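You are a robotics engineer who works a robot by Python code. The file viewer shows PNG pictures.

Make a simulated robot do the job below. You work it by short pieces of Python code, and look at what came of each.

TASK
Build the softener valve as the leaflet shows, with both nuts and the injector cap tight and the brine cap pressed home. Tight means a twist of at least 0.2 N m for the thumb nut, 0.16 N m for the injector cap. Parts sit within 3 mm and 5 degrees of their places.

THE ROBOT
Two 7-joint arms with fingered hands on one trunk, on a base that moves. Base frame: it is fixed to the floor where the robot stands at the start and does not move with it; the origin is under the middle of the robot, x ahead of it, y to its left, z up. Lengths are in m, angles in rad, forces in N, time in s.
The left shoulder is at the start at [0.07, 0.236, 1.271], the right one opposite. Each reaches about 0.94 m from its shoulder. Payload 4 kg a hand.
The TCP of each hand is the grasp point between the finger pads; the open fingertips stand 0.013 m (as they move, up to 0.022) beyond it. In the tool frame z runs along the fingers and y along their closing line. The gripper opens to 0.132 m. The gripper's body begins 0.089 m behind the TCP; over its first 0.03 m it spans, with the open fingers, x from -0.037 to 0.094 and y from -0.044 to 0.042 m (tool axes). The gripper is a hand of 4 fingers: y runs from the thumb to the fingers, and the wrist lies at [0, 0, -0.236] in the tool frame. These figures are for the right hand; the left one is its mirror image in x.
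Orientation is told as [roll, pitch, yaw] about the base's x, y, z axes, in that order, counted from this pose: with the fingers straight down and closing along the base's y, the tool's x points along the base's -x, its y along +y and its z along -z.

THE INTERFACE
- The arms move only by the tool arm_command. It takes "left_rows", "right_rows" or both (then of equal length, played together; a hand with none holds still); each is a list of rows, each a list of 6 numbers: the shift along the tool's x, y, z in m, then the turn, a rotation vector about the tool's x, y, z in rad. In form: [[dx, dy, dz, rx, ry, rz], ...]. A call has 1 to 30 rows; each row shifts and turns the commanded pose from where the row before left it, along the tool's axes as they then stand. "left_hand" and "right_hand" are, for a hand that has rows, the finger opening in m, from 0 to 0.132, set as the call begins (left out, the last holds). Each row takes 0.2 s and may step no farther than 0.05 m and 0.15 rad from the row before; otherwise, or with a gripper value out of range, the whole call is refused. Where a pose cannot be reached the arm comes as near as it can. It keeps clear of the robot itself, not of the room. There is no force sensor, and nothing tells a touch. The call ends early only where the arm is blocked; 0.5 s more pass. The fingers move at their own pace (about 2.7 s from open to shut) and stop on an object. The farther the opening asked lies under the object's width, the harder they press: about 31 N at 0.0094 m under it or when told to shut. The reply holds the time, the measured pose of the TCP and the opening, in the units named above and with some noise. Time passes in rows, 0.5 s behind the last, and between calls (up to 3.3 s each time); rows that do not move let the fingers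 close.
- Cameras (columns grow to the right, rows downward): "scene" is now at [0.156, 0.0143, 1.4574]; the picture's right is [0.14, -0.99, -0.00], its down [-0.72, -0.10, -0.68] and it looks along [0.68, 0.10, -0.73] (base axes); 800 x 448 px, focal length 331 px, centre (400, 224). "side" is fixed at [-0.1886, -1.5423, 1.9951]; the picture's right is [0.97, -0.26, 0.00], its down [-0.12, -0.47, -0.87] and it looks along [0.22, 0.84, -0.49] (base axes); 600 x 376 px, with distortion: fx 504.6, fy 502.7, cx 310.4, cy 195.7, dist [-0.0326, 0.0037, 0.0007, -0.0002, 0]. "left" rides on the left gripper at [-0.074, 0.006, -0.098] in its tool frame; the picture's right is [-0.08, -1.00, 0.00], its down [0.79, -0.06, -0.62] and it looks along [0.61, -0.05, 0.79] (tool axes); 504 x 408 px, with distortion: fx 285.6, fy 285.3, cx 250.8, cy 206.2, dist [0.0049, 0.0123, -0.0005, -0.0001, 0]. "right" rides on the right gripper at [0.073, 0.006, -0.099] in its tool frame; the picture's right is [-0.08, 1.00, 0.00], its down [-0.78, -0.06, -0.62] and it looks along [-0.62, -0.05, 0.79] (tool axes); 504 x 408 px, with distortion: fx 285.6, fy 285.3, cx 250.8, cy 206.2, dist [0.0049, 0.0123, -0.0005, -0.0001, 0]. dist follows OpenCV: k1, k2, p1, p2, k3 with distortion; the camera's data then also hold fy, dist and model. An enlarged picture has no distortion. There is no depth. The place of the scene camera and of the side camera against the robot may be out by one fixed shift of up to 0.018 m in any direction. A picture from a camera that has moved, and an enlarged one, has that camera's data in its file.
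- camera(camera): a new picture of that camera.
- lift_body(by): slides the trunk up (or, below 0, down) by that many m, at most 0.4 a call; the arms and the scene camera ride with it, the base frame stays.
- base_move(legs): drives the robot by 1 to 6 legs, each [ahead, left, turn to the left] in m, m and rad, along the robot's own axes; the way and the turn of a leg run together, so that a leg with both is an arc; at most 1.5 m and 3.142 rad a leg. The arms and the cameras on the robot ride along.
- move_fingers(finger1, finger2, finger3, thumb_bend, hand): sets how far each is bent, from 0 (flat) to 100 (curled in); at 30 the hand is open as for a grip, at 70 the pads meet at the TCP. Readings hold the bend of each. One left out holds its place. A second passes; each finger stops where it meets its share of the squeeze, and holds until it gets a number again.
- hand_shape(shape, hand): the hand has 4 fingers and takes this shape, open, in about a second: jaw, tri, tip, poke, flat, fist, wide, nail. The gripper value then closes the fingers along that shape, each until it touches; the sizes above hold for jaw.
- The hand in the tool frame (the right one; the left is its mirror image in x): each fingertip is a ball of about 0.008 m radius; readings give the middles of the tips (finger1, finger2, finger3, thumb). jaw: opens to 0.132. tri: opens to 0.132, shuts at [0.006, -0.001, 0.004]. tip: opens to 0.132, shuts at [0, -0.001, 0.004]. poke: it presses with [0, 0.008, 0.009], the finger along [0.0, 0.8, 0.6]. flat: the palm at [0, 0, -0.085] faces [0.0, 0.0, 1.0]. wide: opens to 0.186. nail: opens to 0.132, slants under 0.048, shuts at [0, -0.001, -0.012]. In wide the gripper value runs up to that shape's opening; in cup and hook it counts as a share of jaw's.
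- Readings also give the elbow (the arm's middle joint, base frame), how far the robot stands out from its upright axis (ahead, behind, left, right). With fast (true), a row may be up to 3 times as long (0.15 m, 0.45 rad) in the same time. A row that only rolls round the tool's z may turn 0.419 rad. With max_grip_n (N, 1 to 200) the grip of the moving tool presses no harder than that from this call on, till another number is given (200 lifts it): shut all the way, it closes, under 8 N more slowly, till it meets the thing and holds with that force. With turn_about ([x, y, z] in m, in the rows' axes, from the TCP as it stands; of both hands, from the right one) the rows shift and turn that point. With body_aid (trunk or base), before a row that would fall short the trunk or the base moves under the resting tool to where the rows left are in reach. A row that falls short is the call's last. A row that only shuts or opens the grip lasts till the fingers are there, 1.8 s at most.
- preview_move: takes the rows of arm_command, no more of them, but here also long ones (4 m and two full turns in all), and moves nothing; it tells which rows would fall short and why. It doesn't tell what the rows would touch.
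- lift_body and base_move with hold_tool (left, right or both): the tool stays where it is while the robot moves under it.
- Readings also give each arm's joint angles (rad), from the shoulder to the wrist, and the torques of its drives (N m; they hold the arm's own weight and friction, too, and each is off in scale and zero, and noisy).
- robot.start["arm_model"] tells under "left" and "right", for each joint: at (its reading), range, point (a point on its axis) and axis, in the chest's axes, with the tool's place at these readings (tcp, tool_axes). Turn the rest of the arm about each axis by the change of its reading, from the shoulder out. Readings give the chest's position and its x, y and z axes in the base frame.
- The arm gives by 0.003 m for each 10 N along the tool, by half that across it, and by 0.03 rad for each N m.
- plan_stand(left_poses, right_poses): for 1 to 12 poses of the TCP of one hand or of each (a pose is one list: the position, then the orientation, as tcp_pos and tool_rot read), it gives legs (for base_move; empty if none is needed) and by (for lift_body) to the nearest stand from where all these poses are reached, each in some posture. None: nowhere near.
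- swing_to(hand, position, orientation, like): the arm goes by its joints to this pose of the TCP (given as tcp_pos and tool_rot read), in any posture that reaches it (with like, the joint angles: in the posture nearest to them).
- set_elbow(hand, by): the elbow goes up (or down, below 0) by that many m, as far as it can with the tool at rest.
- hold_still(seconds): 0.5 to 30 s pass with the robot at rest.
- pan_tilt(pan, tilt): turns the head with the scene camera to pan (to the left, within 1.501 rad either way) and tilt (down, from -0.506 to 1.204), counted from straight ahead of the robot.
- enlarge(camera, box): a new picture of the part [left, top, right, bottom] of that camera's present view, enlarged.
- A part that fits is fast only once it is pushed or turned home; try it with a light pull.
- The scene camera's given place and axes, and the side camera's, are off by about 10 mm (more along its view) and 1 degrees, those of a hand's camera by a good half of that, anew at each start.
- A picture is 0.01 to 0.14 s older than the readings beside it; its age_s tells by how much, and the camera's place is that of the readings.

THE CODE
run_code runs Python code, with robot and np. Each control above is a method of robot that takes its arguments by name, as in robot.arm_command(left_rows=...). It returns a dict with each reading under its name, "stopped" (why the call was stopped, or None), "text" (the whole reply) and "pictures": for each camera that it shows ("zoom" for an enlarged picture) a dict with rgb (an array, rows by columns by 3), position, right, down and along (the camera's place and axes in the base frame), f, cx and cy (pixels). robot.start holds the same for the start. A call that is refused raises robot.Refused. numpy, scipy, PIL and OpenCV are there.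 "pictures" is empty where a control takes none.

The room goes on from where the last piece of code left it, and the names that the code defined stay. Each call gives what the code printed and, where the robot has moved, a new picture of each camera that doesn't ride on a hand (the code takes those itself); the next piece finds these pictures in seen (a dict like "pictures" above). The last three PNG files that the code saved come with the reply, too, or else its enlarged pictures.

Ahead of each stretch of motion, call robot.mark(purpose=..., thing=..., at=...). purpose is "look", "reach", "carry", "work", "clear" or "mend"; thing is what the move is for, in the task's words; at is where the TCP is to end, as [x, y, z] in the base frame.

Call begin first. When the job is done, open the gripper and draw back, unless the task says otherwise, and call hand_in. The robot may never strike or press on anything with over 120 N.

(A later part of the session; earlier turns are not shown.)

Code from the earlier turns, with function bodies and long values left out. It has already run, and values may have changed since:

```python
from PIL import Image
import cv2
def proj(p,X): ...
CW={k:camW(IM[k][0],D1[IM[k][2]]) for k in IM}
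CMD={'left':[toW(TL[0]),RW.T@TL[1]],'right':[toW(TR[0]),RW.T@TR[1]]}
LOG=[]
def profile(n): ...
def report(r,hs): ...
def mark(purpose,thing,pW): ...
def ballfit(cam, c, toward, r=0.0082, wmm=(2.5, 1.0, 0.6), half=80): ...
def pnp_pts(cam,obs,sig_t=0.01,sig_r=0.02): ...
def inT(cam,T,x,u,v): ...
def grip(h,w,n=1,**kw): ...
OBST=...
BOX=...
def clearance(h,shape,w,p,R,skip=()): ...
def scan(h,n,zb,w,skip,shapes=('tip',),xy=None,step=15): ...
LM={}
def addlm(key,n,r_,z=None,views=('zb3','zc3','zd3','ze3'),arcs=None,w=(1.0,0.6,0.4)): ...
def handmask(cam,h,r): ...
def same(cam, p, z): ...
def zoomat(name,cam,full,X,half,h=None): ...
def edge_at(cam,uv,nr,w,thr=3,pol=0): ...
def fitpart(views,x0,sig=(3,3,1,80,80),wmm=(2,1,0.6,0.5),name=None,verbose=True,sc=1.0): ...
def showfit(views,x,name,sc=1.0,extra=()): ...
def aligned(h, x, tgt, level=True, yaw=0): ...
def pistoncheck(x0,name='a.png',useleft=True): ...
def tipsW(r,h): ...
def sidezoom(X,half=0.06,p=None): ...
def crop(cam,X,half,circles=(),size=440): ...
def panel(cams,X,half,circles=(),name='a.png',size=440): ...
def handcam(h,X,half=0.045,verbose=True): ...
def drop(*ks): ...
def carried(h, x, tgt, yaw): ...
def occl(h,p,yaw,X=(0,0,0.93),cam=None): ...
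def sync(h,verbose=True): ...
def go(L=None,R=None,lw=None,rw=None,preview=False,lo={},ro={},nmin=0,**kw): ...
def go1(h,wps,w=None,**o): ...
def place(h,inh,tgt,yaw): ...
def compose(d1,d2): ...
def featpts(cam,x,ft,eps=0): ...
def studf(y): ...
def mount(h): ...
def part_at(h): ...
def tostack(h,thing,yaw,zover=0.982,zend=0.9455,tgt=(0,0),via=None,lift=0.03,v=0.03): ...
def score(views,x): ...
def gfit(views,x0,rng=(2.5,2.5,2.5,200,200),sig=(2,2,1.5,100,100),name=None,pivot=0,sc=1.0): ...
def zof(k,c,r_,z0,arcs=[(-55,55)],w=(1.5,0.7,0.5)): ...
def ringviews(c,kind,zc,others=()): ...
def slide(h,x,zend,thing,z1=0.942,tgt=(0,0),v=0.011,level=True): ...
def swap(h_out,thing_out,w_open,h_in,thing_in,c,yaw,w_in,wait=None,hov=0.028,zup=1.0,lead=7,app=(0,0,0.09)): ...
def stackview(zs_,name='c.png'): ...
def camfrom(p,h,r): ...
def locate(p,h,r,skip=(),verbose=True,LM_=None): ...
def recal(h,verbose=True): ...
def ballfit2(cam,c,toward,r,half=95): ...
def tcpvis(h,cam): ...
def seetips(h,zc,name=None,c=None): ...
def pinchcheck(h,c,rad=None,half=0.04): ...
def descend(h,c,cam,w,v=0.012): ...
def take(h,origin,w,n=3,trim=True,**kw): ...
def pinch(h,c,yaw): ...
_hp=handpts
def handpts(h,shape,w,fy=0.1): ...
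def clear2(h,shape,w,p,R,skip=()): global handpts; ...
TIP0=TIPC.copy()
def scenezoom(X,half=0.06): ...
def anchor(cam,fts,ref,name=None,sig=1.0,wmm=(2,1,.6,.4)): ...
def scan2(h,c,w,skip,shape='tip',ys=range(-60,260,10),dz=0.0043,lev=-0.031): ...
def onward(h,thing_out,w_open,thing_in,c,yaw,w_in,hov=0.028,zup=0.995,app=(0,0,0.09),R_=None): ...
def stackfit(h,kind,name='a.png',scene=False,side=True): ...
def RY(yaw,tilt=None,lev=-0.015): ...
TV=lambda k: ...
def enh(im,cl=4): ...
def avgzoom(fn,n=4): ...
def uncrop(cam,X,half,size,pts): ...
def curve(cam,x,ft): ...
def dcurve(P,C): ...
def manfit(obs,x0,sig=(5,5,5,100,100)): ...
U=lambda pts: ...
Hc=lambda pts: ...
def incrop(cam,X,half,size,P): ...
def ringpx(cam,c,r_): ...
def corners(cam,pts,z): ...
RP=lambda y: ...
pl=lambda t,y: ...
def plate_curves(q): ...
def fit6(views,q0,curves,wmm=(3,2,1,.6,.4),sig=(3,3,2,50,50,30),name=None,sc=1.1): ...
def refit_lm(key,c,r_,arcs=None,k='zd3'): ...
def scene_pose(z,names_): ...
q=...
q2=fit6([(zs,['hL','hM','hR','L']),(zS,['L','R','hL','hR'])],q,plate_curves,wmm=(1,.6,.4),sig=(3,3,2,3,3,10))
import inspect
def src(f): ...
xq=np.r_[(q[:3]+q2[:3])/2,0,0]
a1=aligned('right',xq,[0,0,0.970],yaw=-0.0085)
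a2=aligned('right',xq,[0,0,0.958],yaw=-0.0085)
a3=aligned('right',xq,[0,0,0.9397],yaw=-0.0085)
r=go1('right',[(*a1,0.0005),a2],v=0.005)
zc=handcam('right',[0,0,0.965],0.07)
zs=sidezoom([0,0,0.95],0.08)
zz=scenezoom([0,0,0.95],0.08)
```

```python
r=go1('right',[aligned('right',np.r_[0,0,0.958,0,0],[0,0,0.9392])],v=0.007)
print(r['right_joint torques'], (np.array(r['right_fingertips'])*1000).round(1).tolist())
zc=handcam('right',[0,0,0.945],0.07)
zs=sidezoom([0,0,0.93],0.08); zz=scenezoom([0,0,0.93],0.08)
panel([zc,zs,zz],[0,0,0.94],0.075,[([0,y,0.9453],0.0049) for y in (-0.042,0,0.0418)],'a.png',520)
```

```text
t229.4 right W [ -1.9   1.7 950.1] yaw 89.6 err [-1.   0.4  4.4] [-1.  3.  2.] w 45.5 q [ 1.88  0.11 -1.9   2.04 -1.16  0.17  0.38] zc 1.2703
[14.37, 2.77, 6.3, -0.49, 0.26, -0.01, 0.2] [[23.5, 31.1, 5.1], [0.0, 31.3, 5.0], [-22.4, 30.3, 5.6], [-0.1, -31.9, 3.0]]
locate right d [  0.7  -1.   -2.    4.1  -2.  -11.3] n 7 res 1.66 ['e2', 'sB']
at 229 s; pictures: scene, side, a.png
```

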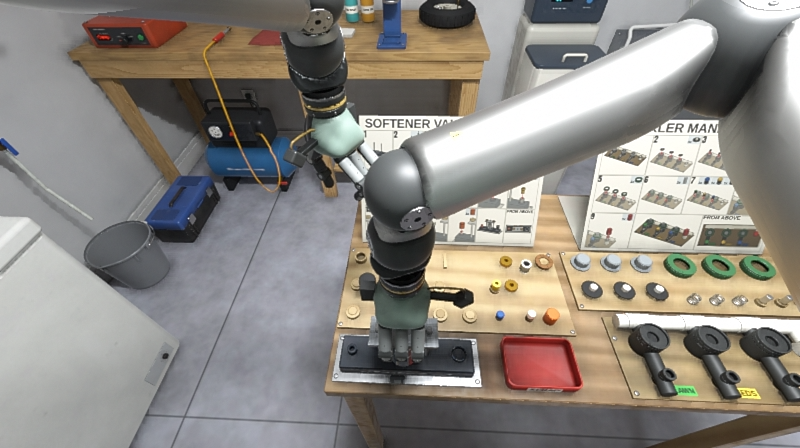

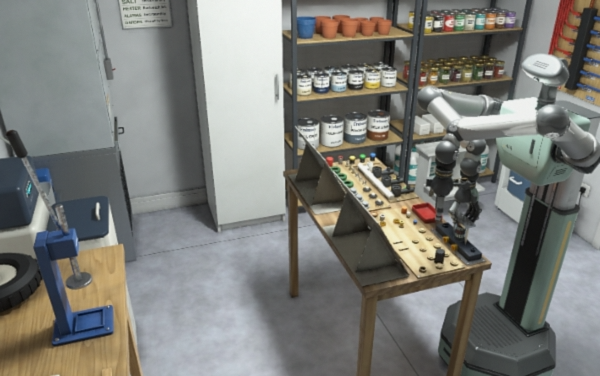

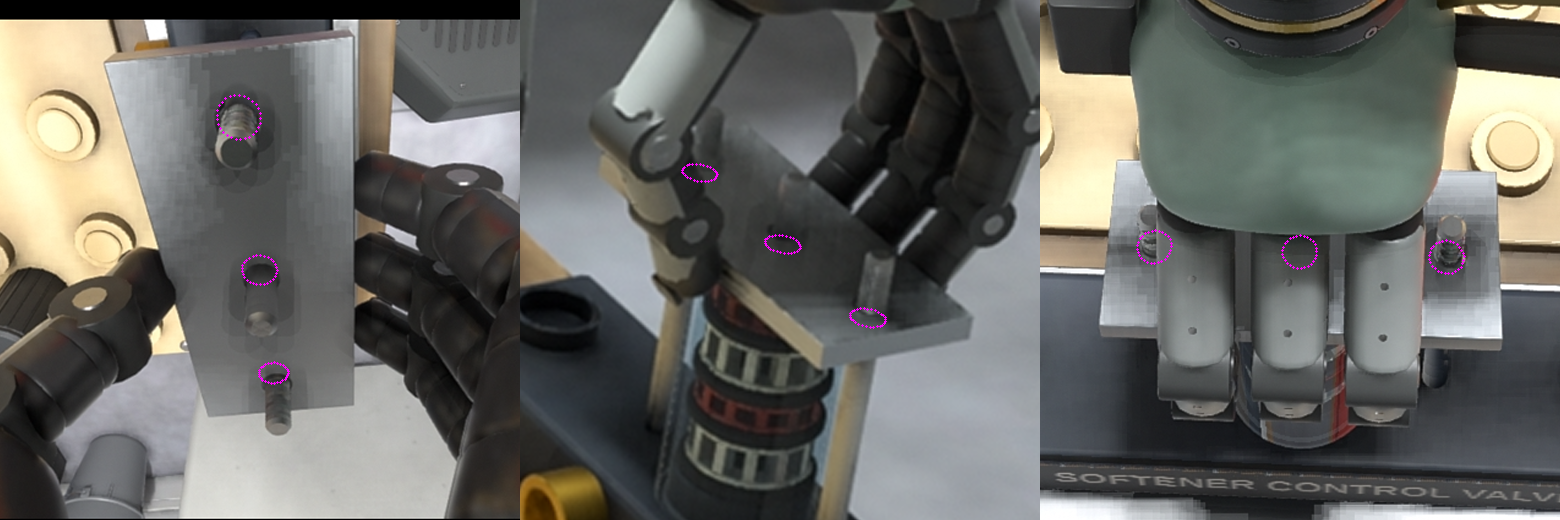

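```python
zs=avgzoom(lambda:sidezoom([0,0,0.93],0.065),5); zz=scenezoom([0,0,0.93],0.08)
qq=fit6([(zc,['far','near','R','Rb']),(zs,['L','Lb']),(zz,['R','L','near','nearb'])],[0,0,0.942,0,0,0],plate_curves,name='b.png')
Image.fromarray(enh(zs['rgb']) if True else zs['rgb']).resize((1500,940),Image.BICUBIC).save('c.png')
```

```text
fit6 [ -0.16  -0.99 943.62 -13.69 -12.21   3.56] [('far', 0.04, 0.08, 23), ('near', -0.39, 0.39, 13), ('R', 0.09, 0.22, 24), ('Rb', 0.57, 0.57, 5), ('L', -0.04, 0.09, 24), ('R', -0.03, 0.07, 24), ('L', -0.02, 0.04, 24), ('near', 0.13, 0.17, 14), ('nearb', -0.36, 0.36, 7)]
at 229 s; pictures: b.png, c.png
```

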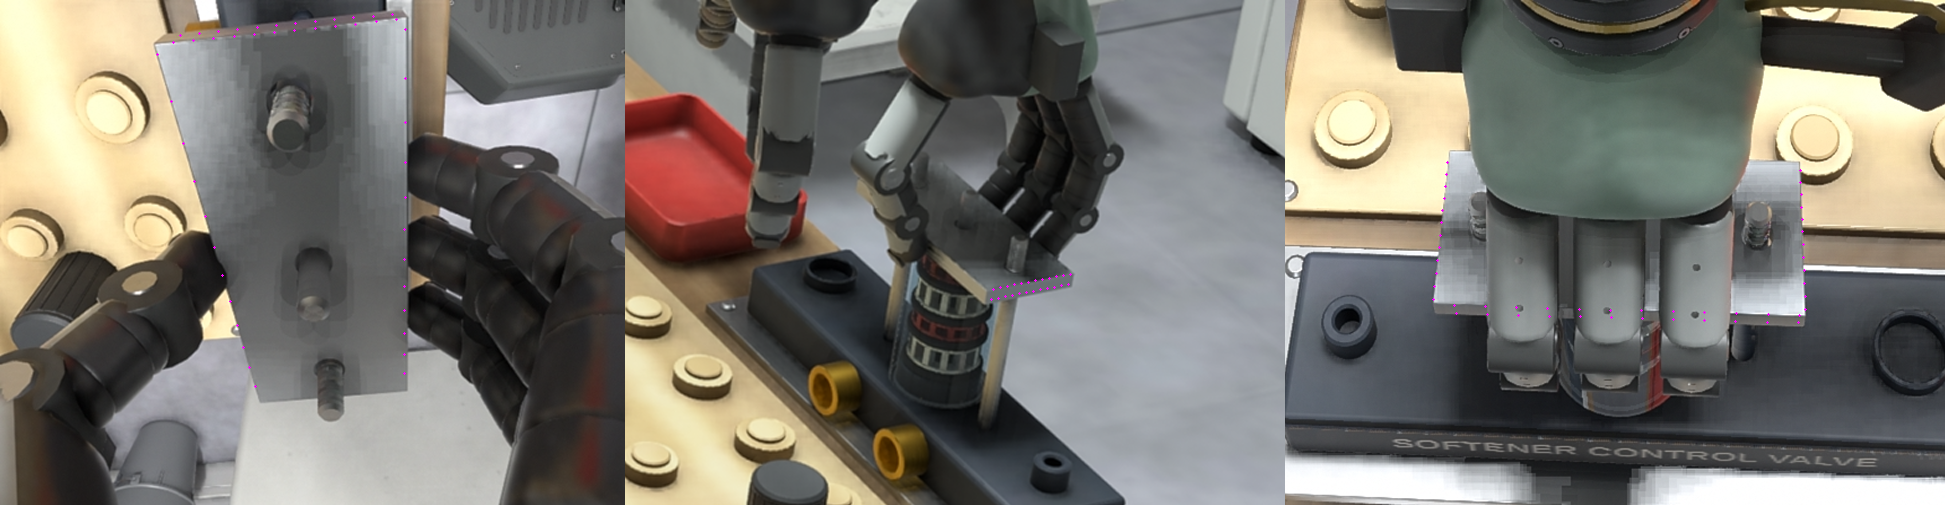

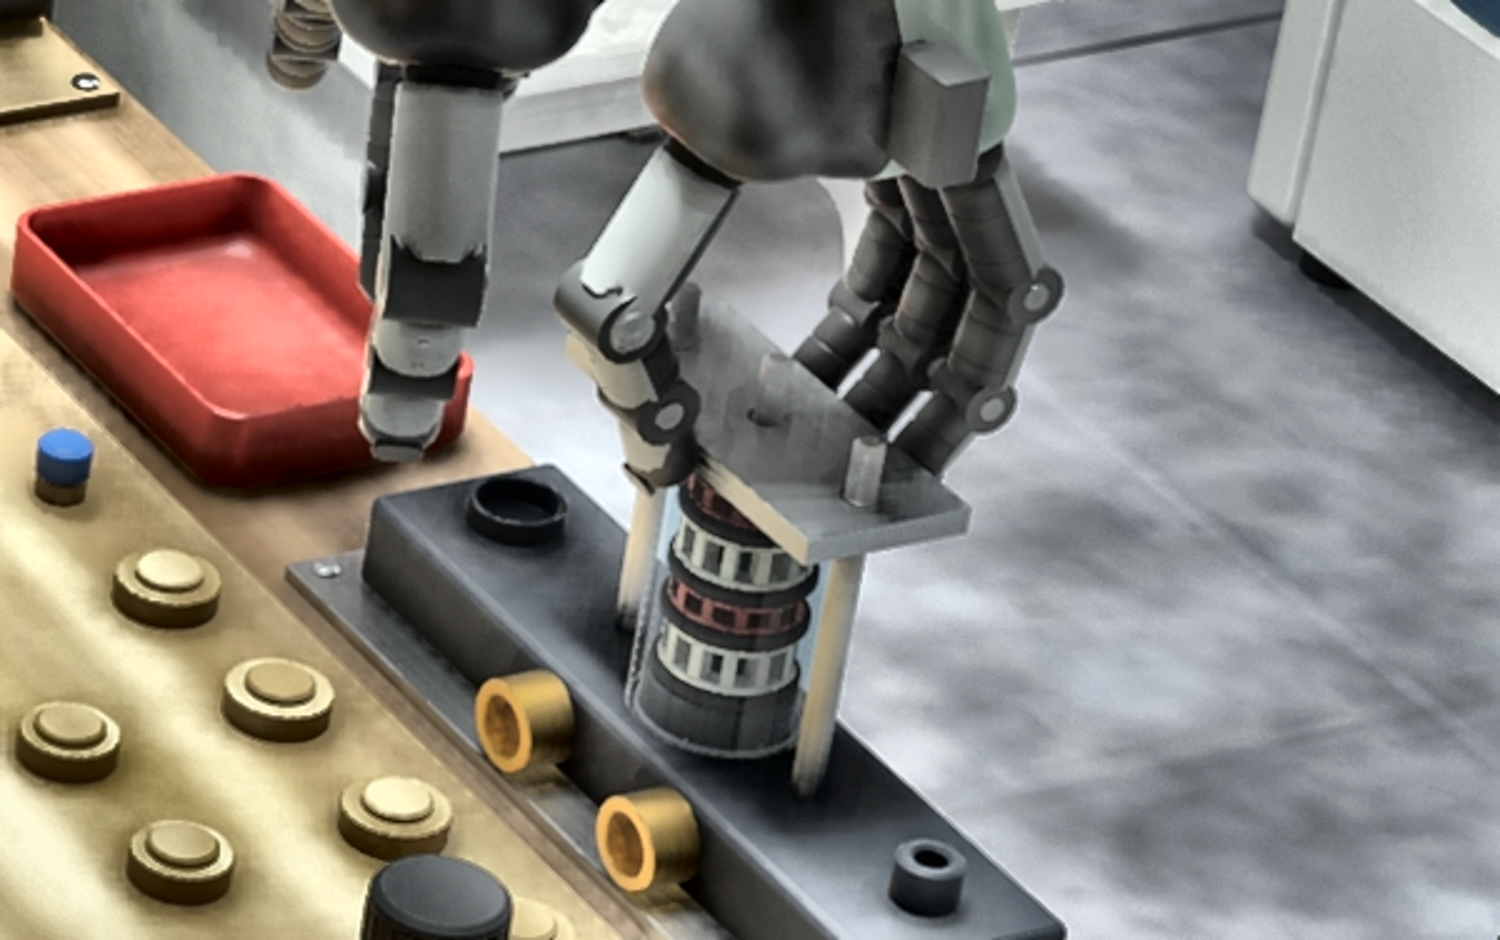

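```python
p,R=CMD['right']
mark('clear','plate',[0,0,1.0])
r=go1('right',[(p+[0,0,0.003],R)],0.064,v=0.002,nmin=2)
print(r['right_joint torques'], (np.array(r['right_fingertips'])*1000).round(1).tolist())
zc=handcam('right',[0,0,0.945],0.07)
zs=avgzoom(lambda:sidezoom([0,0,0.93],0.065),5); zz=scenezoom([0,0,0.93],0.08)
qq=fit6([(zc,['far','near','R']),(zs,['L','Lb']),(zz,['R','L'])],[0,0,0.940,0,0,0],plate_curves,name='b.png')
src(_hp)
```

```text
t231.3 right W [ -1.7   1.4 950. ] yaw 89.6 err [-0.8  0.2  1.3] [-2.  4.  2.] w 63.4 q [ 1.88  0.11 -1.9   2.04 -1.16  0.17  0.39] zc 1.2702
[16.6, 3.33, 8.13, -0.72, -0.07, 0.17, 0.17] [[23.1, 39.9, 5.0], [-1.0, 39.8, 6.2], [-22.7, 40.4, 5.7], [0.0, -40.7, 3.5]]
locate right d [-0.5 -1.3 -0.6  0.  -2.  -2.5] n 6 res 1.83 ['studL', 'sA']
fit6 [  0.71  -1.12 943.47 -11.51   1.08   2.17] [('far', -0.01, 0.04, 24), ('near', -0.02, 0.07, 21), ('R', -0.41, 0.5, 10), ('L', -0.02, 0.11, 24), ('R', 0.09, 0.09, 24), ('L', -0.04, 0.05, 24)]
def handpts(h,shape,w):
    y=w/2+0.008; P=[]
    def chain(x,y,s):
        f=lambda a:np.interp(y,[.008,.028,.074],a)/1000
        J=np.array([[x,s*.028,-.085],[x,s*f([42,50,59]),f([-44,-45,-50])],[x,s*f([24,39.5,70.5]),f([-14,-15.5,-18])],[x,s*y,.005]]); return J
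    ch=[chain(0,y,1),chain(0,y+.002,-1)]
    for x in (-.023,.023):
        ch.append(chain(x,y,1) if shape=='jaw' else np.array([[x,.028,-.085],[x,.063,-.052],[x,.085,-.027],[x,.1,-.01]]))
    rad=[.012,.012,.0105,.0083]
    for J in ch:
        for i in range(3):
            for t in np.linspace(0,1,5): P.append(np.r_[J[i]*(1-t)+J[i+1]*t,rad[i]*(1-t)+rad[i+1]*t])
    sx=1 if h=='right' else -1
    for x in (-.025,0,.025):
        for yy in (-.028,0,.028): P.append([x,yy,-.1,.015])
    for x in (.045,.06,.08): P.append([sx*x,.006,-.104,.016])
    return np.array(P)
at 231 s; pictures: scene, side, b.png
```

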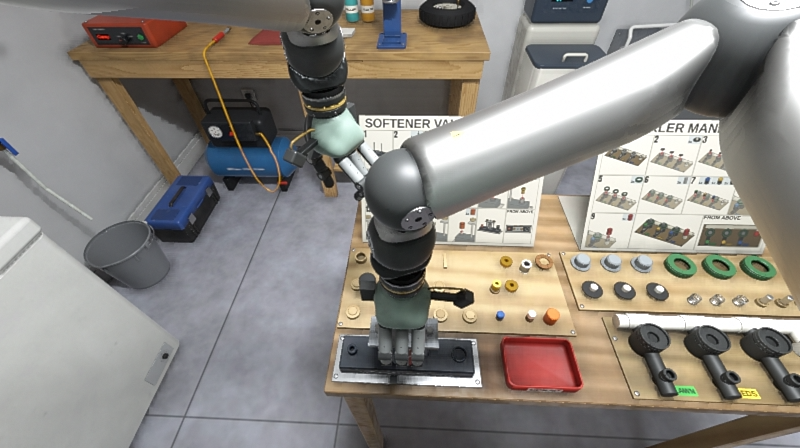

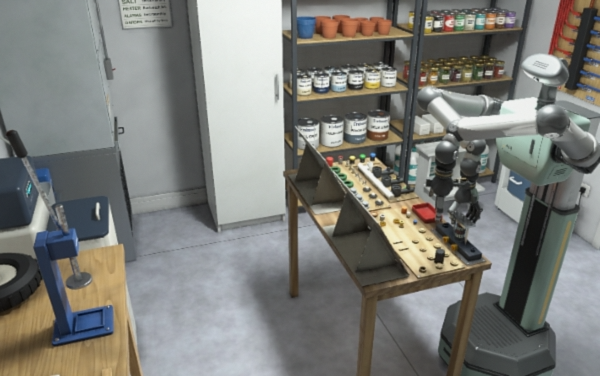

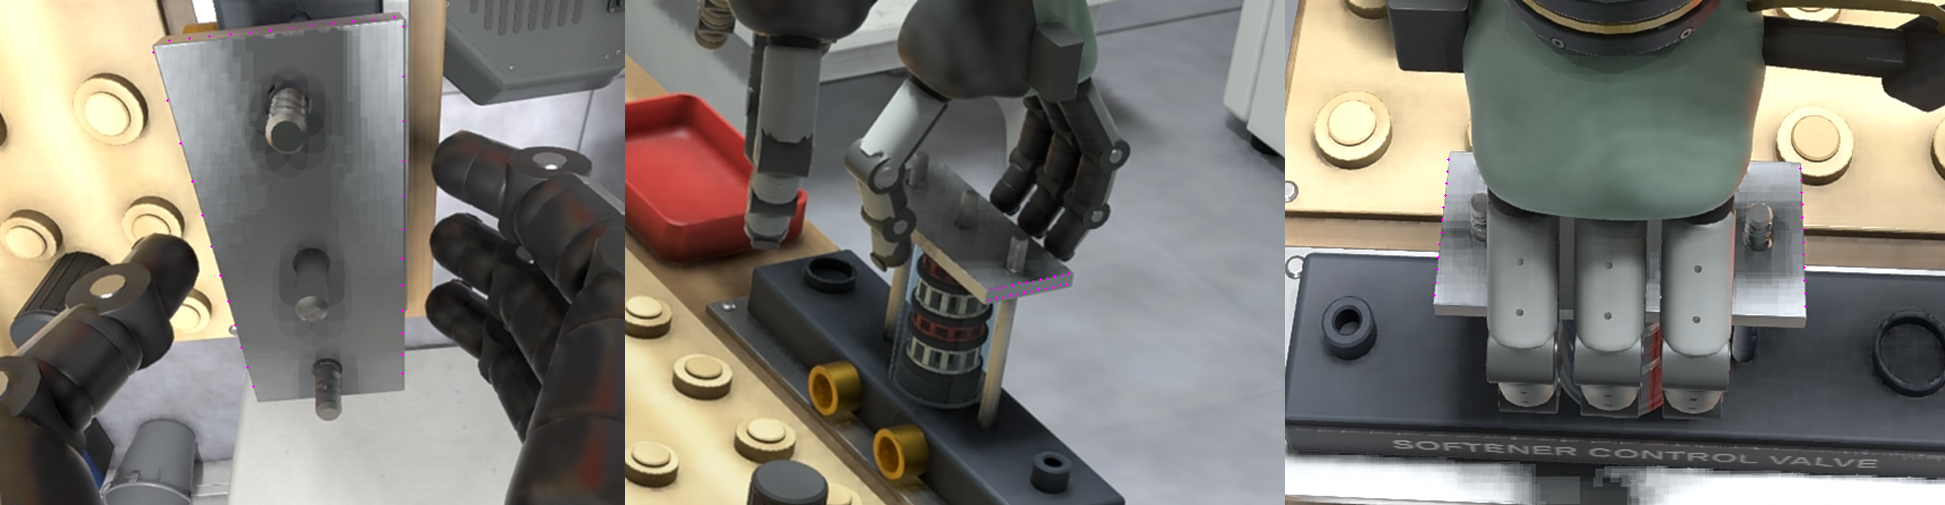

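```python
print(list(CW.keys()))
cands=[(k,v['rgb'].shape) for k,v in globals().items() if isinstance(v,dict) and 'rgb' in v]
print(cands)
import os,glob
print(sorted(glob.glob('*.png')), os.getcwd())
pl=robot.camera(camera='left')['pictures']['left']; Image.fromarray(pl['rgb']).resize((1008,816),Image.BICUBIC).save('a.png')
```

```text
['zb3', 'zc3', 'zd3', 'ze3', 'zs1', 'zs2', 'zp2', 'zr1', 'zr2', 'zhl', 'zhr', 'zsh']
[('pr', (408, 504, 3)), ('ps', (448, 800, 3)), ('z', (408, 504, 3)), ('side0', (376, 600, 3)), ('scene0', (448, 800, 3)), ('left0', (408, 504, 3)), ('right0', (408, 504, 3)), ('p1', (448, 800, 3)), ('s1', (376, 600, 3)), ('z1', (448, 800, 3)), ('z2', (408, 504, 3)), ('z3', (377, 600, 3)), ('p2', (448, 800, 3)), ('zp2', (448, 800, 3)), ('right2', (408, 504, 3)), ('z4', (377, 600, 3)), ('p3', (448, 800, 3)), ('za', (408, 504, 3)), ('zc', (408, 504, 3)), ('zb3', (448, 800, 3)), ('zc3', (448, 800, 3)), ('zd3', (448, 800, 3)), ('ze3', (448, 800, 3)), ('right3', (408, 504, 3)), ('zs1', (377, 600, 3)), ('zr1', (408, 504, 3)), ('zr2', (408, 504, 3)), ('zs2', (377, 600, 3)), ('k', (448, 800, 3)), ('zhl', (448, 800, 3)), ('zhr', (448, 800, 3)), ('zsh', (377, 600, 3)), ('left3', (408, 504, 3)), ('l4', (408, 504, 3)), ('p_', (408, 504, 3)), ('cs4', (448, 800, 3)), ('l5', (408, 504, 3)), ('zz', (448, 800, 3)), ('cz', (377, 600, 3)), ('zhr2', (448, 800, 3)), ('l6', (408, 504, 3)), ('s6', (448, 800, 3)), ('d6', (377, 600, 3)), ('SIDE', (376, 600, 3)), ('cl', (408, 504, 3)), ('cr', (408, 504, 3)), ('zl', (408, 504, 3)), ('zr', (408, 504, 3)), ('d7', (377, 600, 3)), ('l7', (408, 504, 3)), ('l8', (408, 504, 3)), ('l9', (408, 504, 3)), ('d9', (377, 600, 3)), ('p10', (408, 504, 3)), ('SC0', (448, 800, 3)), ('zs', (377, 600, 3)), ('zS', (448, 800, 3)), ('cam', (408, 504, 3)),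 ('ph', (408, 504, 3)), ('ch', (408, 504, 3)), ('zt', (408, 504, 3)), ('zb_', (408, 504, 3)), ('cf', (408, 504, 3)), ('zb2', (408, 504, 3)), ('ca', (408, 504, 3))]
['a.png', 'b.png', 'c.png', 'zb3.png', 'zc3.png', 'zd3.png'] /workdir/runs/start0
at 231 s; pictures: a.png
```

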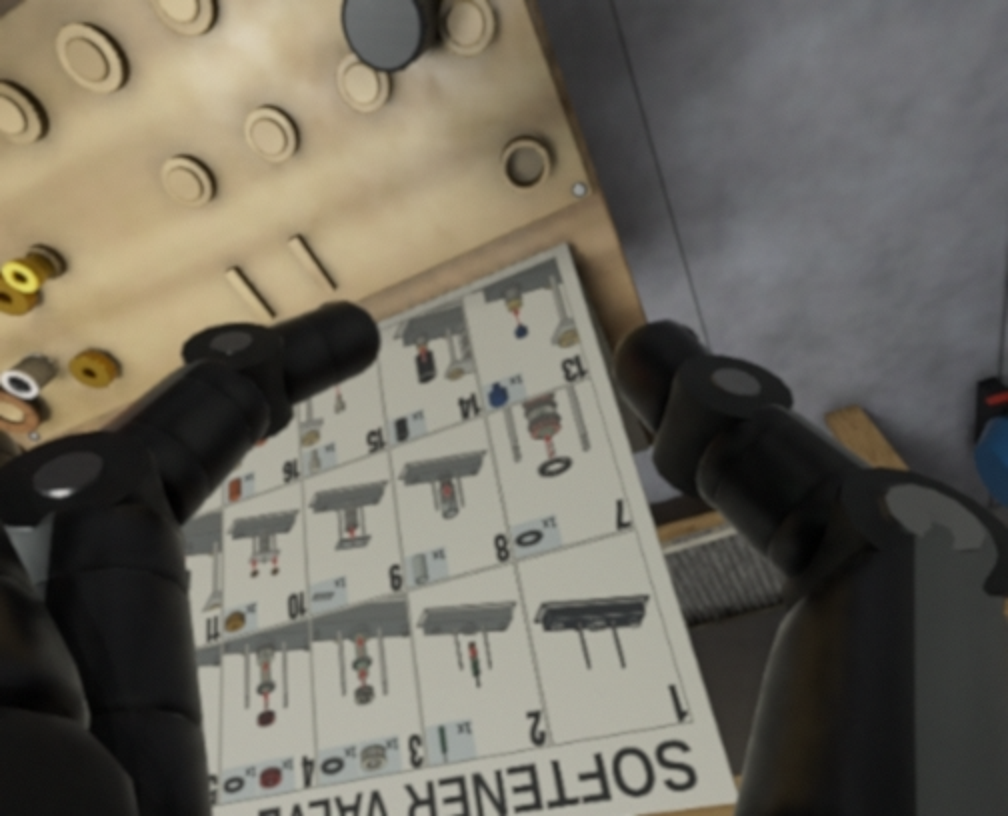

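```python
def zl_(box,n=4,cam='left'):
    return np.mean([robot.enlarge(camera=cam,box=box)['pictures']['zoom']['rgb'] for i in range(n)],0).astype(np.uint8)
A=[zl_([145,232,145+84,232+68]),zl_([95,248,95+84,248+68]),zl_([185,218,185+84,218+68])]
Image.fromarray(np.concatenate([cv2.resize(a[::-1,::-1],None,fx=1.3,fy=1.3,interpolation=cv2.INTER_CUBIC) for a in A],1)).save('a.png')
T0=[0.156,-0.132,0.87]
ims=[]
for k_ in ('zs1','zs2','zb3','zc3','zd3','zr1','zr2'):
    c=CW[k_]; uv=proj(c,np.array(T0))[0]; print(k_,uv.round(),c['rgb'].shape)
Image.fromarray(CW['zs1']['rgb']).resize((1200,754),Image.BICUBIC).save('b.png')
Image.fromarray(CW['zs2']['rgb']).resize((1200,754),Image.BICUBIC).save('c.png')
```

```text
zs1 [84. 65.] (377, 600, 3)
zs2 [281. 214.] (377, 600, 3)
zb3 [885. 311.] (448, 800, 3)
zc3 [149. 168.] (448, 800, 3)
zd3 [ 704. -156.] (448, 800, 3)
zr1 [373. 291.] (408, 504, 3)
zr2 [ 38. 363.] (408, 504, 3)
at 231 s; pictures: a.png, b.png, c.png
```

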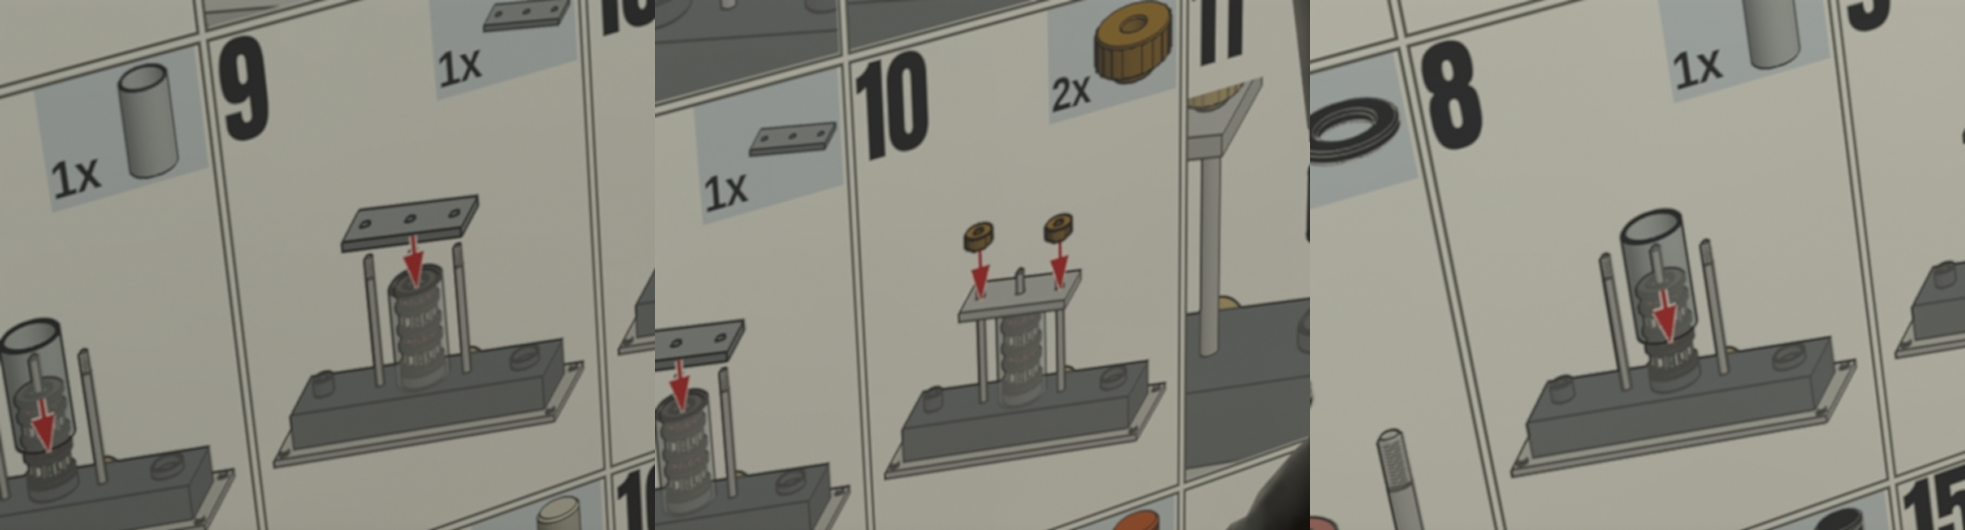

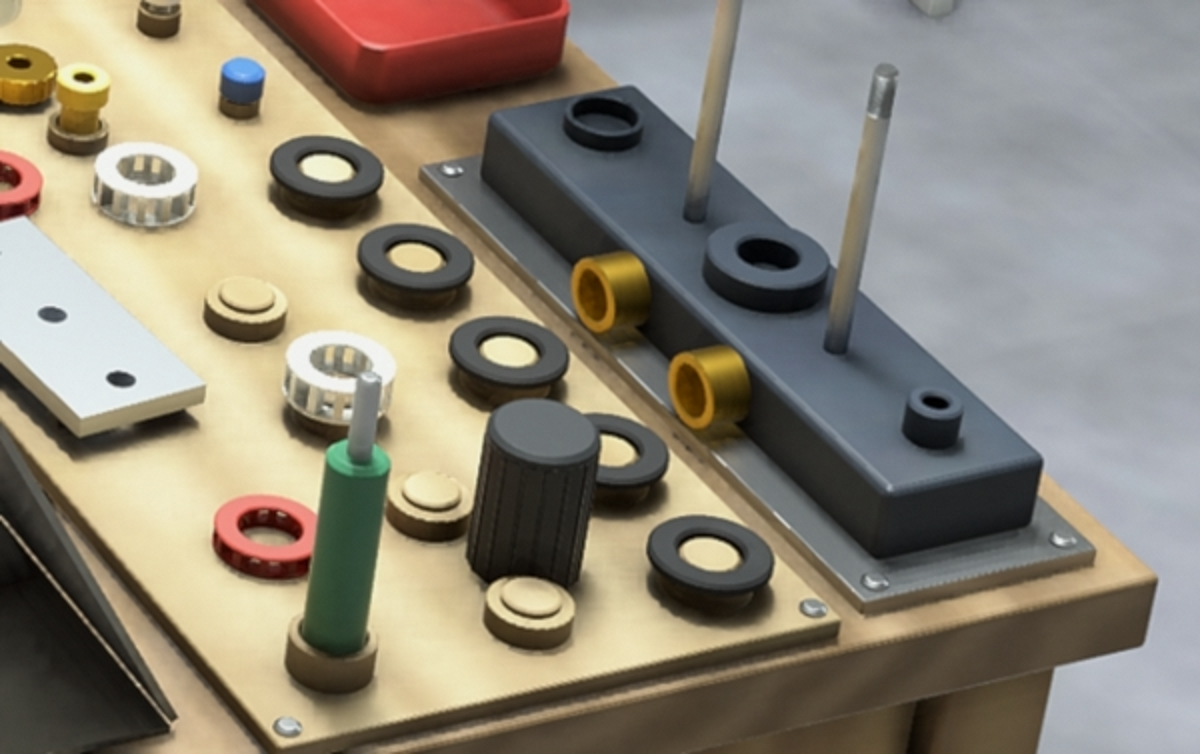

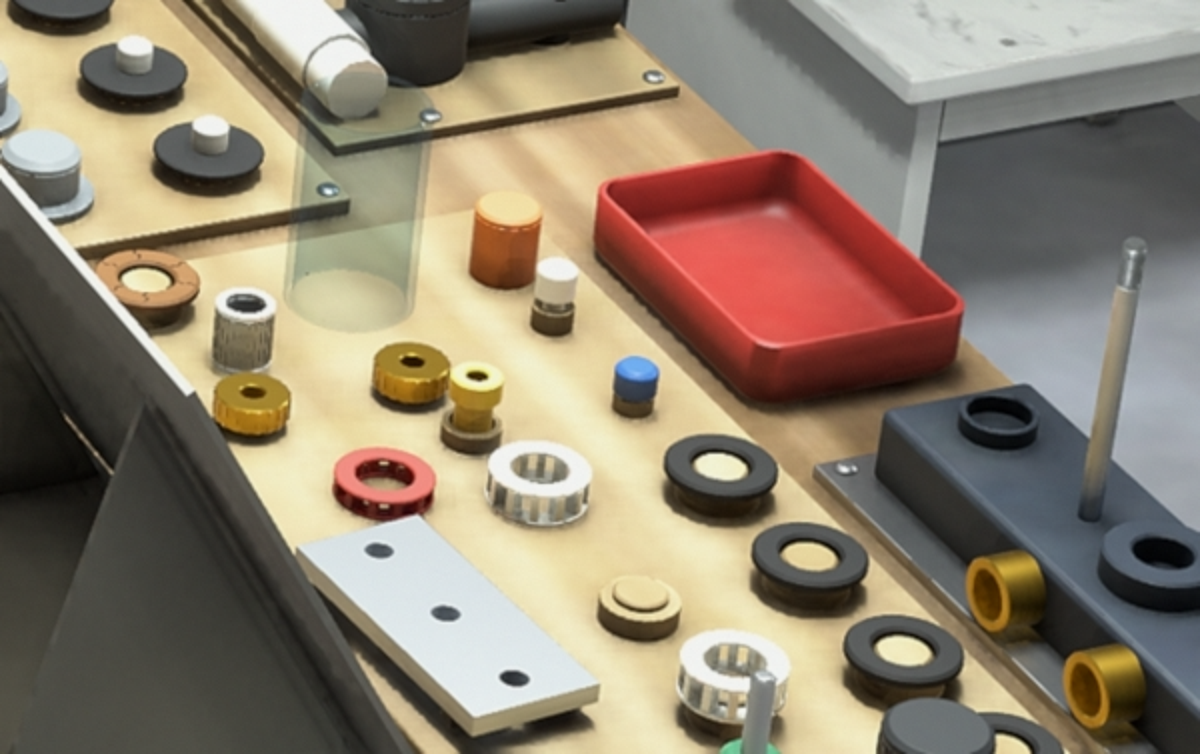

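```python
def ray(cam,u,v):
    d=np.array(cam['along'])+(u-cam['cx'])/cam['f']*np.array(cam['right'])+(v-cam['cy'])/cam['f']*np.array(cam['down']); return d/np.linalg.norm(d)
def onz(cam,u,v,z): d=ray(cam,u,v); return cam['position']+d*(z-cam['position'][2])/d[2]
c=CW['zs2']; b=onz(c,175,150,0.8294); print(b)
i1=crop(c,b+[0,0,0.045],0.06,[(b,0.0225),(b+[0,0,0.082],0.0225),(b+[0,0,0.086],0.0225)],700)
i0=crop(c,b+[0,0,0.045],0.06,[],700)
i2=crop(c,[0,-0.042,0.95],0.03,[([0,-0.042,0.949],0.004),([0,-0.042,0.9453],0.004)],700)
Image.fromarray(np.concatenate([enh(i0),i1,i2],1)).save('a.png')
A=[zl_([108,262,108+56,262+45],6),zl_([60,255,60+84,255+68],6)]
Image.fromarray(np.concatenate([cv2.resize(cv2.resize(a,(504,408))[::-1,::-1],None,fx=1.9,fy=1.9,interpolation=cv2.INTER_CUBIC) for a in A],1)).save('b.png')
```

```text
[ 0.1522 -0.293   0.8294]
at 231 s; pictures: b.png
```

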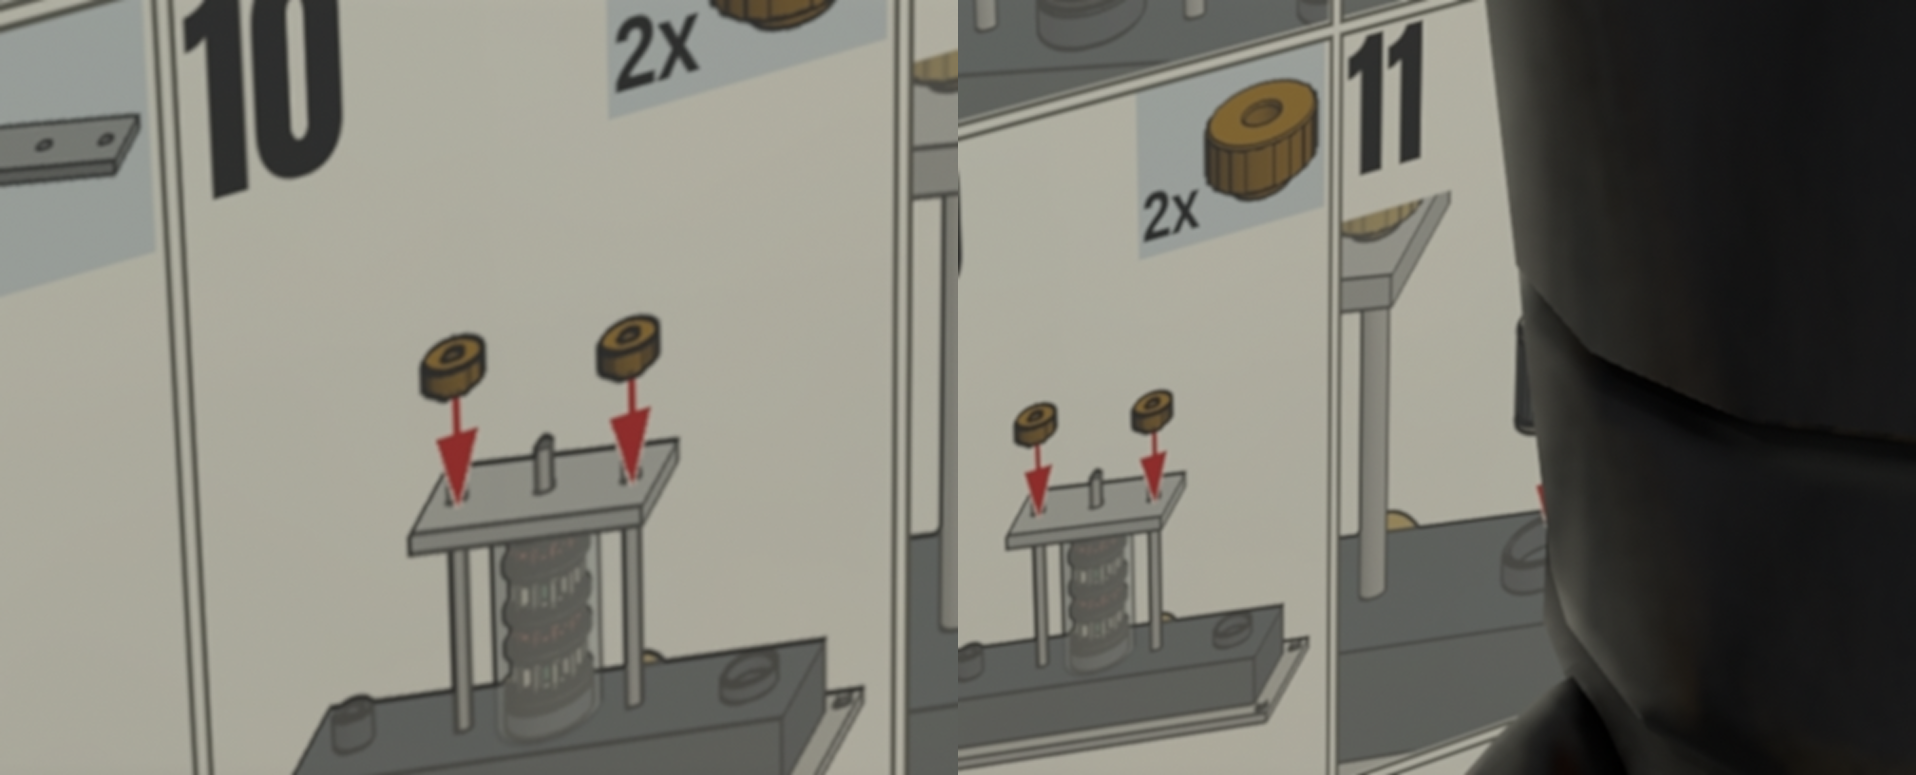

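View /workdir/runs/start0/a.png

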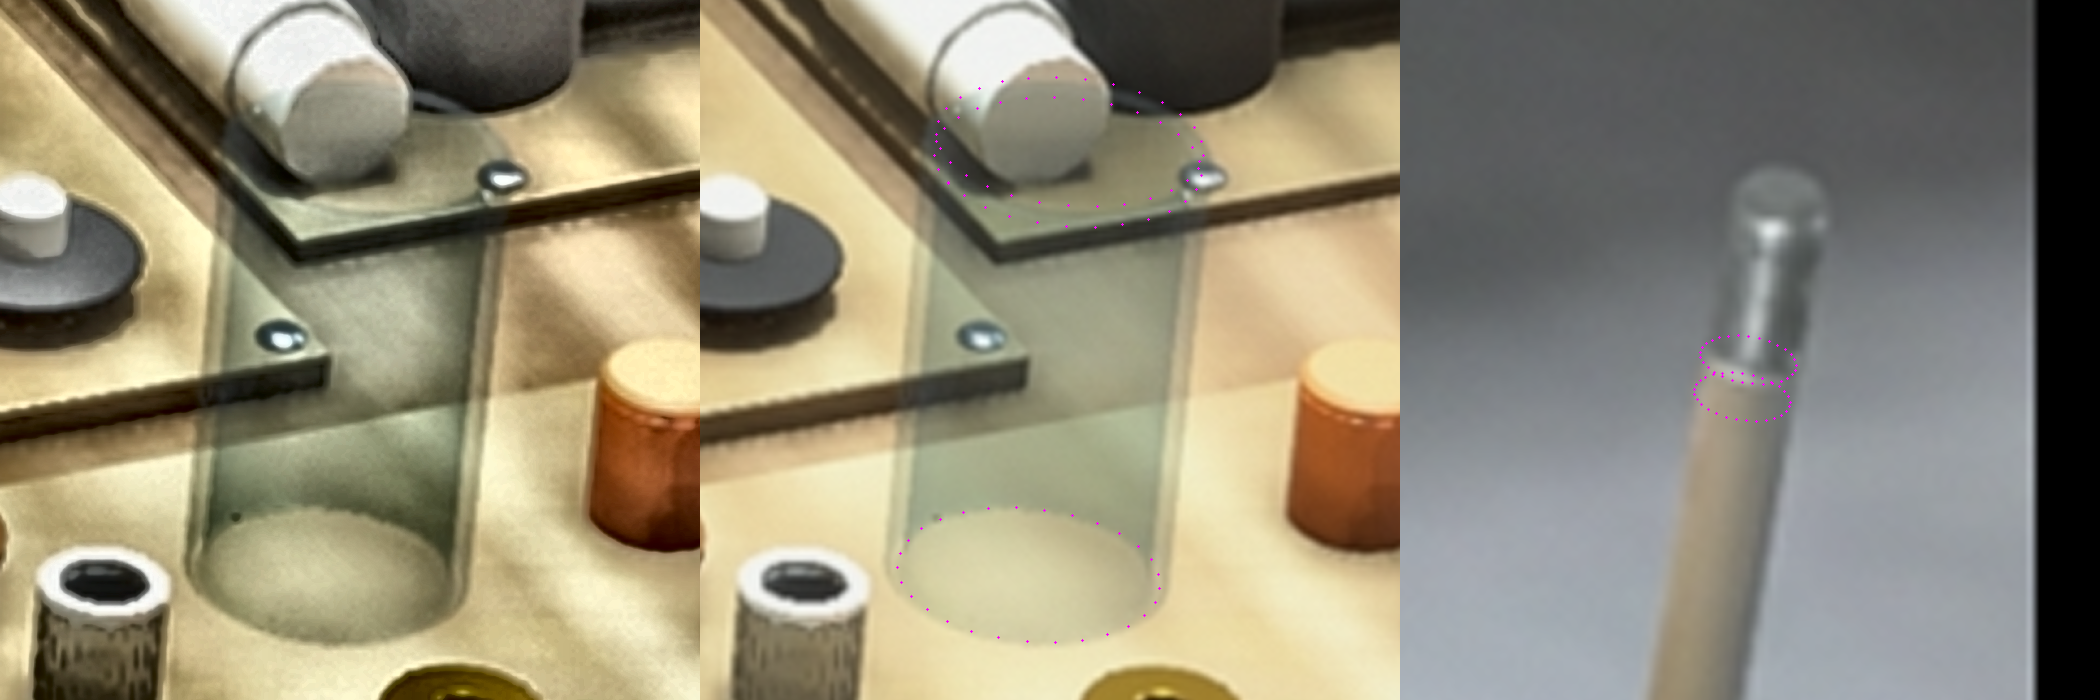

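```python
TIPC=TIP0.copy()
for k_ in ('piston','stack'): OBST.pop(k_,None)
BOX['plate']=(0,0,0.025,0.056,0.9492,0)
NUT1=np.array([0.1615,-0.2277,0.8431]); NUT2=np.array([0.2262,-0.2271,0.8431])
for nm,c in (('nut1',NUT1),('nut2',NUT2)):
    print(nm); scan2('right',np.r_[c[:2],0.8396],0.036,(nm,),lev=-0.015)
print(BOX)
# earlier squeezes in tip shape: spare finger places
for cm,r_ in LOG:
    for h in ('left','right'):
        if r_.get(h+'_shape')=='tip' and r_[h+'_bend'][0]>3: print(r_['t'],h,round(r_[h+'_grip_width']*1000,1),r_[h+'_bend'],(np.array(r_[h+'_fingertips'])*1000).round(0).tolist())
```

```text
nut1
-60:17/13 -50:12/12 -40:8/8 -30:4/4ycup 60:3/3scree 250:9/5scree
nut2
20:8/8 30:14/9 100:11/9 110:11/8 120:5/5scree
{'body': (0, -0.002, 0.029, 0.119, 0.8573, 0), 'port1': (0.038, 0.0285, 0.012, 0.0125, 0.855, 0), 'port2': (0.038, -0.0285, 0.012, 0.0125, 0.855, 0), 'tray': (-0.005, -0.252, 0.05, 0.068, 0.848, 0), 'plate': (0, 0, 0.025, 0.056, 0.9492, 0)}
50.1 right 35.7 [16.0, 59.0, 16.0, 59.0] [[23.0, 88.0, -2.0], [-0.0, 26.0, 6.0], [-23.0, 89.0, -2.0], [0.0, -27.0, 3.0]]
56.2 right 36.1 [14.0, 60.0, 14.0, 59.0] [[23.0, 91.0, -3.0], [1.0, 26.0, 5.0], [-23.0, 91.0, -4.0], [0.0, -27.0, 3.0]]
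58.7 right 36.1 [12.0, 59.0, 12.0, 59.0] [[23.0, 91.0, -3.0], [-0.0, 26.0, 4.0], [-23.0, 91.0, -4.0], [0.0, -27.0, 3.0]]
60.4 right 47.6 [4.0, 55.0, 4.0, 56.0] [[23.0, 99.0, -8.0], [-1.0, 32.0, 5.0], [-23.0, 100.0, -9.0], [-0.0, -33.0, 4.0]]
65.2 right 47.6 [7.0, 55.0, 1.0, 56.0] [[23.0, 96.0, -6.0], [-1.0, 32.0, 5.0], [-23.0, 102.0, -12.0], [-0.0, -33.0, 4.0]]
66.5 right 47.6 [7.0, 55.0, 1.0, 56.0] [[23.0, 96.0, -6.0], [-1.0, 32.0, 5.0], [-23.0, 102.0, -12.0], [-0.0, -33.0, 4.0]]
68.0 left 31.8 [13.0, 61.0, 13.0, 60.0] [[-24.0, 91.0, -3.0], [1.0, 23.0, 5.0], [23.0, 91.0, -4.0], [0.0, -24.0, 3.0]]
68.0 right 47.6 [7.0, 55.0, 1.0, 56.0] [[23.0, 96.0, -6.0], [-1.0, 32.0, 5.0], [-23.0, 102.0, -12.0], [-0.0, -33.0, 4.0]]
71.1 left 31.6 [14.0, 61.0, 13.0, 60.0] [[-24.0, 91.0, -3.0], [0.0, 24.0, 5.0], [23.0, 91.0, -4.0], [0.0, -24.0, 3.0]]
71.1 right 47.6 [7.0, 55.0, 1.0, 56.0] [[23.0, 96.0, -6.0], [-1.0, 32.0, 5.0], [-23.0, 102.0, -12.0], [-0.0, -33.0, 4.0]]
73.5 right 47.6 [7.0, 55.0, 1.0, 56.0] [[23.0, 96.0, -6.0], [-1.0, 32.0, 5.0], [-23.0, 102.0, -12.0], [-0.0, -33.0, 4.0]]
75.2 right 47.6 [7.0, 55.0, 1.0, 56.0] [[23.0, 96.0, -6.0], [-1.0, 32.0, 5.0], [-23.0, 102.0, -12.0], [-0.0, -33.0, 4.0]]
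79.9 right 50.1 [7.0, 55.0, 1.0, 55.0] [[23.0, 96.0, -6.0], [-0.0, 32.0, 5.0], [-23.0, 102.0, -12.0], [1.0, -35.0, 3.0]]
83.0 right 37.1 [8.0, 61.0, 10.0, 59.0] [[23.0, 96.0, -6.0], [0.0, 24.0, 4.0], [-23.0, 93.0, -4.0], [0.0, -28.0, 4.0]]
86.0 right 37.1 [9.0, 60.0, 16.0, 58.0] [[23.0, 94.0, -6.0], [-0.0, 25.0, 5.0], [-23.0, 89.0, -2.0], [-0.0, -29.0, 4.0]]
88.1 right 37.0 [8.0, 59.0, 15.0, 58.0] [[23.0, 95.0, -7.0], [0.0, 26.0, 5.0], [-22.0, 90.0, -3.0], [-0.0, -29.0, 4.0]]
97.1 left 31.8 [14.0, 65.0, 9.0, 60.0] [[-23.0, 90.0, -2.0], [0.0, 18.0, 3.0], [22.0, 95.0, -6.0], [0.0, -25.0, 4.0]]
125.9 right 35.8 [12.0, 60.0, 11.0, 59.0] [[23.0, 91.0, -4.0], [-1.0, 24.0, 6.0], [-23.0, 94.0, -4.0], [0.0, -28.0, 3.0]]
129.9 right 36.1 [8.0, 59.0, 5.0, 59.0] [[23.0, 95.0, -5.0], [0.0, 26.0, 4.0], [-23.0, 98.0, -8.0], [0.0, -28.0, 4.0]]
131.6 right 36.1 [8.0, 59.0, 5.0, 59.0] [[23.0, 95.0, -5.0], [0.0, 26.0, 4.0], [-23.0, 98.0, -8.0], [0.0, -28.0, 4.0]]
139.3 right 32.2 [16.0, 61.0, 14.0, 60.0] [[23.0, 88.0, -1.0], [0.0, 23.0, 5.0], [-23.0, 90.0, -1.0], [0.0, -25.0, 3.0]]
142.8 right 31.3 [12.0, 61.0, 12.0, 60.0] [[22.0, 92.0, -4.0], [0.0, 23.0, 5.0], [-23.0, 93.0, -4.0], [-0.0, -26.0, 4.0]]
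144.7 right 31.9 [11.0, 60.0, 11.0, 60.0] [[23.0, 94.0, -5.0], [0.0, 24.0, 5.0], [-23.0, 93.0, -4.0], [-0.0, -25.0, 3.0]]
155.6 left 36.2 [5.0, 60.0, 6.0, 59.0] [[-23.0, 97.0, -9.0], [0.0, 25.0, 5.0], [22.0, 98.0, -8.0], [-0.0, -26.0, 4.0]]
158.5 left 35.3 [9.0, 59.0, 8.0, 59.0] [[-22.0, 95.0, -6.0], [0.0, 26.0, 6.0], [23.0, 95.0, -5.0], [0.0, -28.0, 5.0]]
159.8 left 35.2 [9.0, 59.0, 10.0, 59.0] [[-22.0, 95.0, -6.0], [0.0, 26.0, 6.0], [23.0, 95.0, -6.0], [0.0, -28.0, 5.0]]
203.7 right 45.0 [11.0, 57.0, 11.0, 56.0] [[23.0, 92.0, -3.0], [-0.0, 30.0, 6.0], [-24.0, 92.0, -3.0], [-0.0, -31.0, 3.0]]
208.8 right 44.2 [13.0, 58.0, 13.0, 56.0] [[23.0, 92.0, -3.0], [-0.0, 29.0, 5.0], [-23.0, 91.0, -4.0], [-0.0, -31.0, 3.0]]
210.9 right 40.2 [7.0, 58.0, 9.0, 57.0] [[23.0, 97.0, -7.0], [0.0, 27.0, 5.0], [-23.0, 95.0, -4.0], [-0.0, -30.0, 3.0]]
213.2 right 43.5 [4.0, 57.0, 4.0, 57.0] [[23.0, 100.0, -10.0], [-0.0, 30.0, 5.0], [-23.0, 99.0, -10.0], [0.0, -32.0, 4.0]]
215.1 right 37.6 [26.0, 60.0, 26.0, 58.0] [[23.0, 78.0, 4.0], [0.0, 25.0, 4.0], [-24.0, 78.0, 4.0], [1.0, -28.0, 3.0]]
at 231 s; pictures: none, as the robot has not moved
```

```python
for nm,c in (('nut2',NUT2),('nut1',NUT1)):
    print(nm)
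    for y in list(range(50,150,5))+list(range(200,265,10)):
        print(y,clear2('right','tip',0.036,np.r_[c[:2],0.8396+0.0043],RY(y),(nm,'nut2')),end=' | ')
    print()
```

```text
nut2
50 [(2, 'yellow'), (-7, 'yellow')] | 55 [(3, 'yellow'), (-4, 'yellow')] | 60 [(7, 'yellow'), (1, 'yellow')] | 65 [(9, 'yellow'), (4, 'yellow')] | 70 [(5, 'yellow'), (-2, 'yellow')] | 75 [(2, 'yellow'), (-6, 'yellow')] | 80 [(2, 'yellow'), (-7, 'yellow')] | 85 [(4, 'yellow'), (-5, 'yellow')] | 90 [(8, 'yellow'), (1, 'yellow')] | 95 [(10, 'nut1'), (7, 'yellow')] | 100 [(11, 'nut1'), (9, 'nut1')] | 105 [(12, 'nut1'), (8, 'nut1')] | 110 [(11, 'screen'), (8, 'nut1')] | 115 [(8, 'screen'), (8, 'screen')] | 120 [(5, 'screen'), (5, 'screen')] | 125 [(2, 'screen'), (2, 'screen')] | 130 [(-1, 'screen'), (-1, 'screen')] | 135 [(-4, 'screen'), (-4, 'screen')] | 140 [(-6, 'screen'), (-6, 'screen')] | 145 [(-9, 'screen'), (-9, 'screen')] | 200 [(2, 'leaflet'), (-3, 'brown')] | 210 [(-10, 'leaflet'), (-9, 'leaflet')] | 220 [(-20, 'leaflet'), (-18, 'leaflet')] | 230 [(-28, 'leaflet'), (-25, 'leaflet')] | 240 [(-34, 'leaflet'), (-30, 'leaflet')] | 250 [(-37, 'leaflet'), (-33, 'leaflet')] | 260 [(-38, 'leaflet'), (-33, 'leaflet')] | 
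nut1
50 [(2, 'screen'), (-3, 'blue')] | 55 [(2, 'screen'), (0, 'blue')] | 60 [(3, 'screen'), (3, 'screen')] | 65 [(5, 'screen'), (5, 'screen')] | 70 [(7, 'screen'), (1, 'blue')] | 75 [(8, 'tray'), (-2, 'blue')] | 80 [(8, 'tray'), (-2, 'blue')] | 85 [(8, 'tray'), (0, 'blue')] | 90 [(6, 'wvalve'), (-3, 'wvalve')] | 95 [(5, 'wvalve'), (-3, 'wvalve')] | 100 [(7, 'wvalve'), (-1, 'wvalve')] | 105 [(2, 'ocap'), (-1, 'ocap')] | 110 [(-6, 'ocap'), (-8, 'ocap')] | 115 [(-10, 'ocap'), (-15, 'ocap')] | 120 [(-10, 'ocap'), (-15, 'ocap')] | 125 [(-9, 'ocap'), (-7, 'ocap')] | 130 [(-1, 'ocap'), (-2, 'wvalve')] | 135 [(-3, 'ocap'), (-2, 'ocap')] | 140 [(-10, 'ocap'), (-10, 'ocap')] | 145 [(-10, 'ocap'), (-16, 'ocap')] | 200 [(-12, 'yellow'), (-12, 'yellow')] | 210 [(-5, 'yellow'), (-5, 'yellow')] | 220 [(-1, 'ycup'), (-1, 'ycup')] | 230 [(4, 'ycup'), (-3, 'brown')] | 240 [(4, 'brown'), (-3, 'brown')] | 250 [(9, 'screen'), (5, 'screen')] | 260 [(14, 'screen'), (9, 'screen')] |
at 231 s; pictures: none, as the robot has not moved
```

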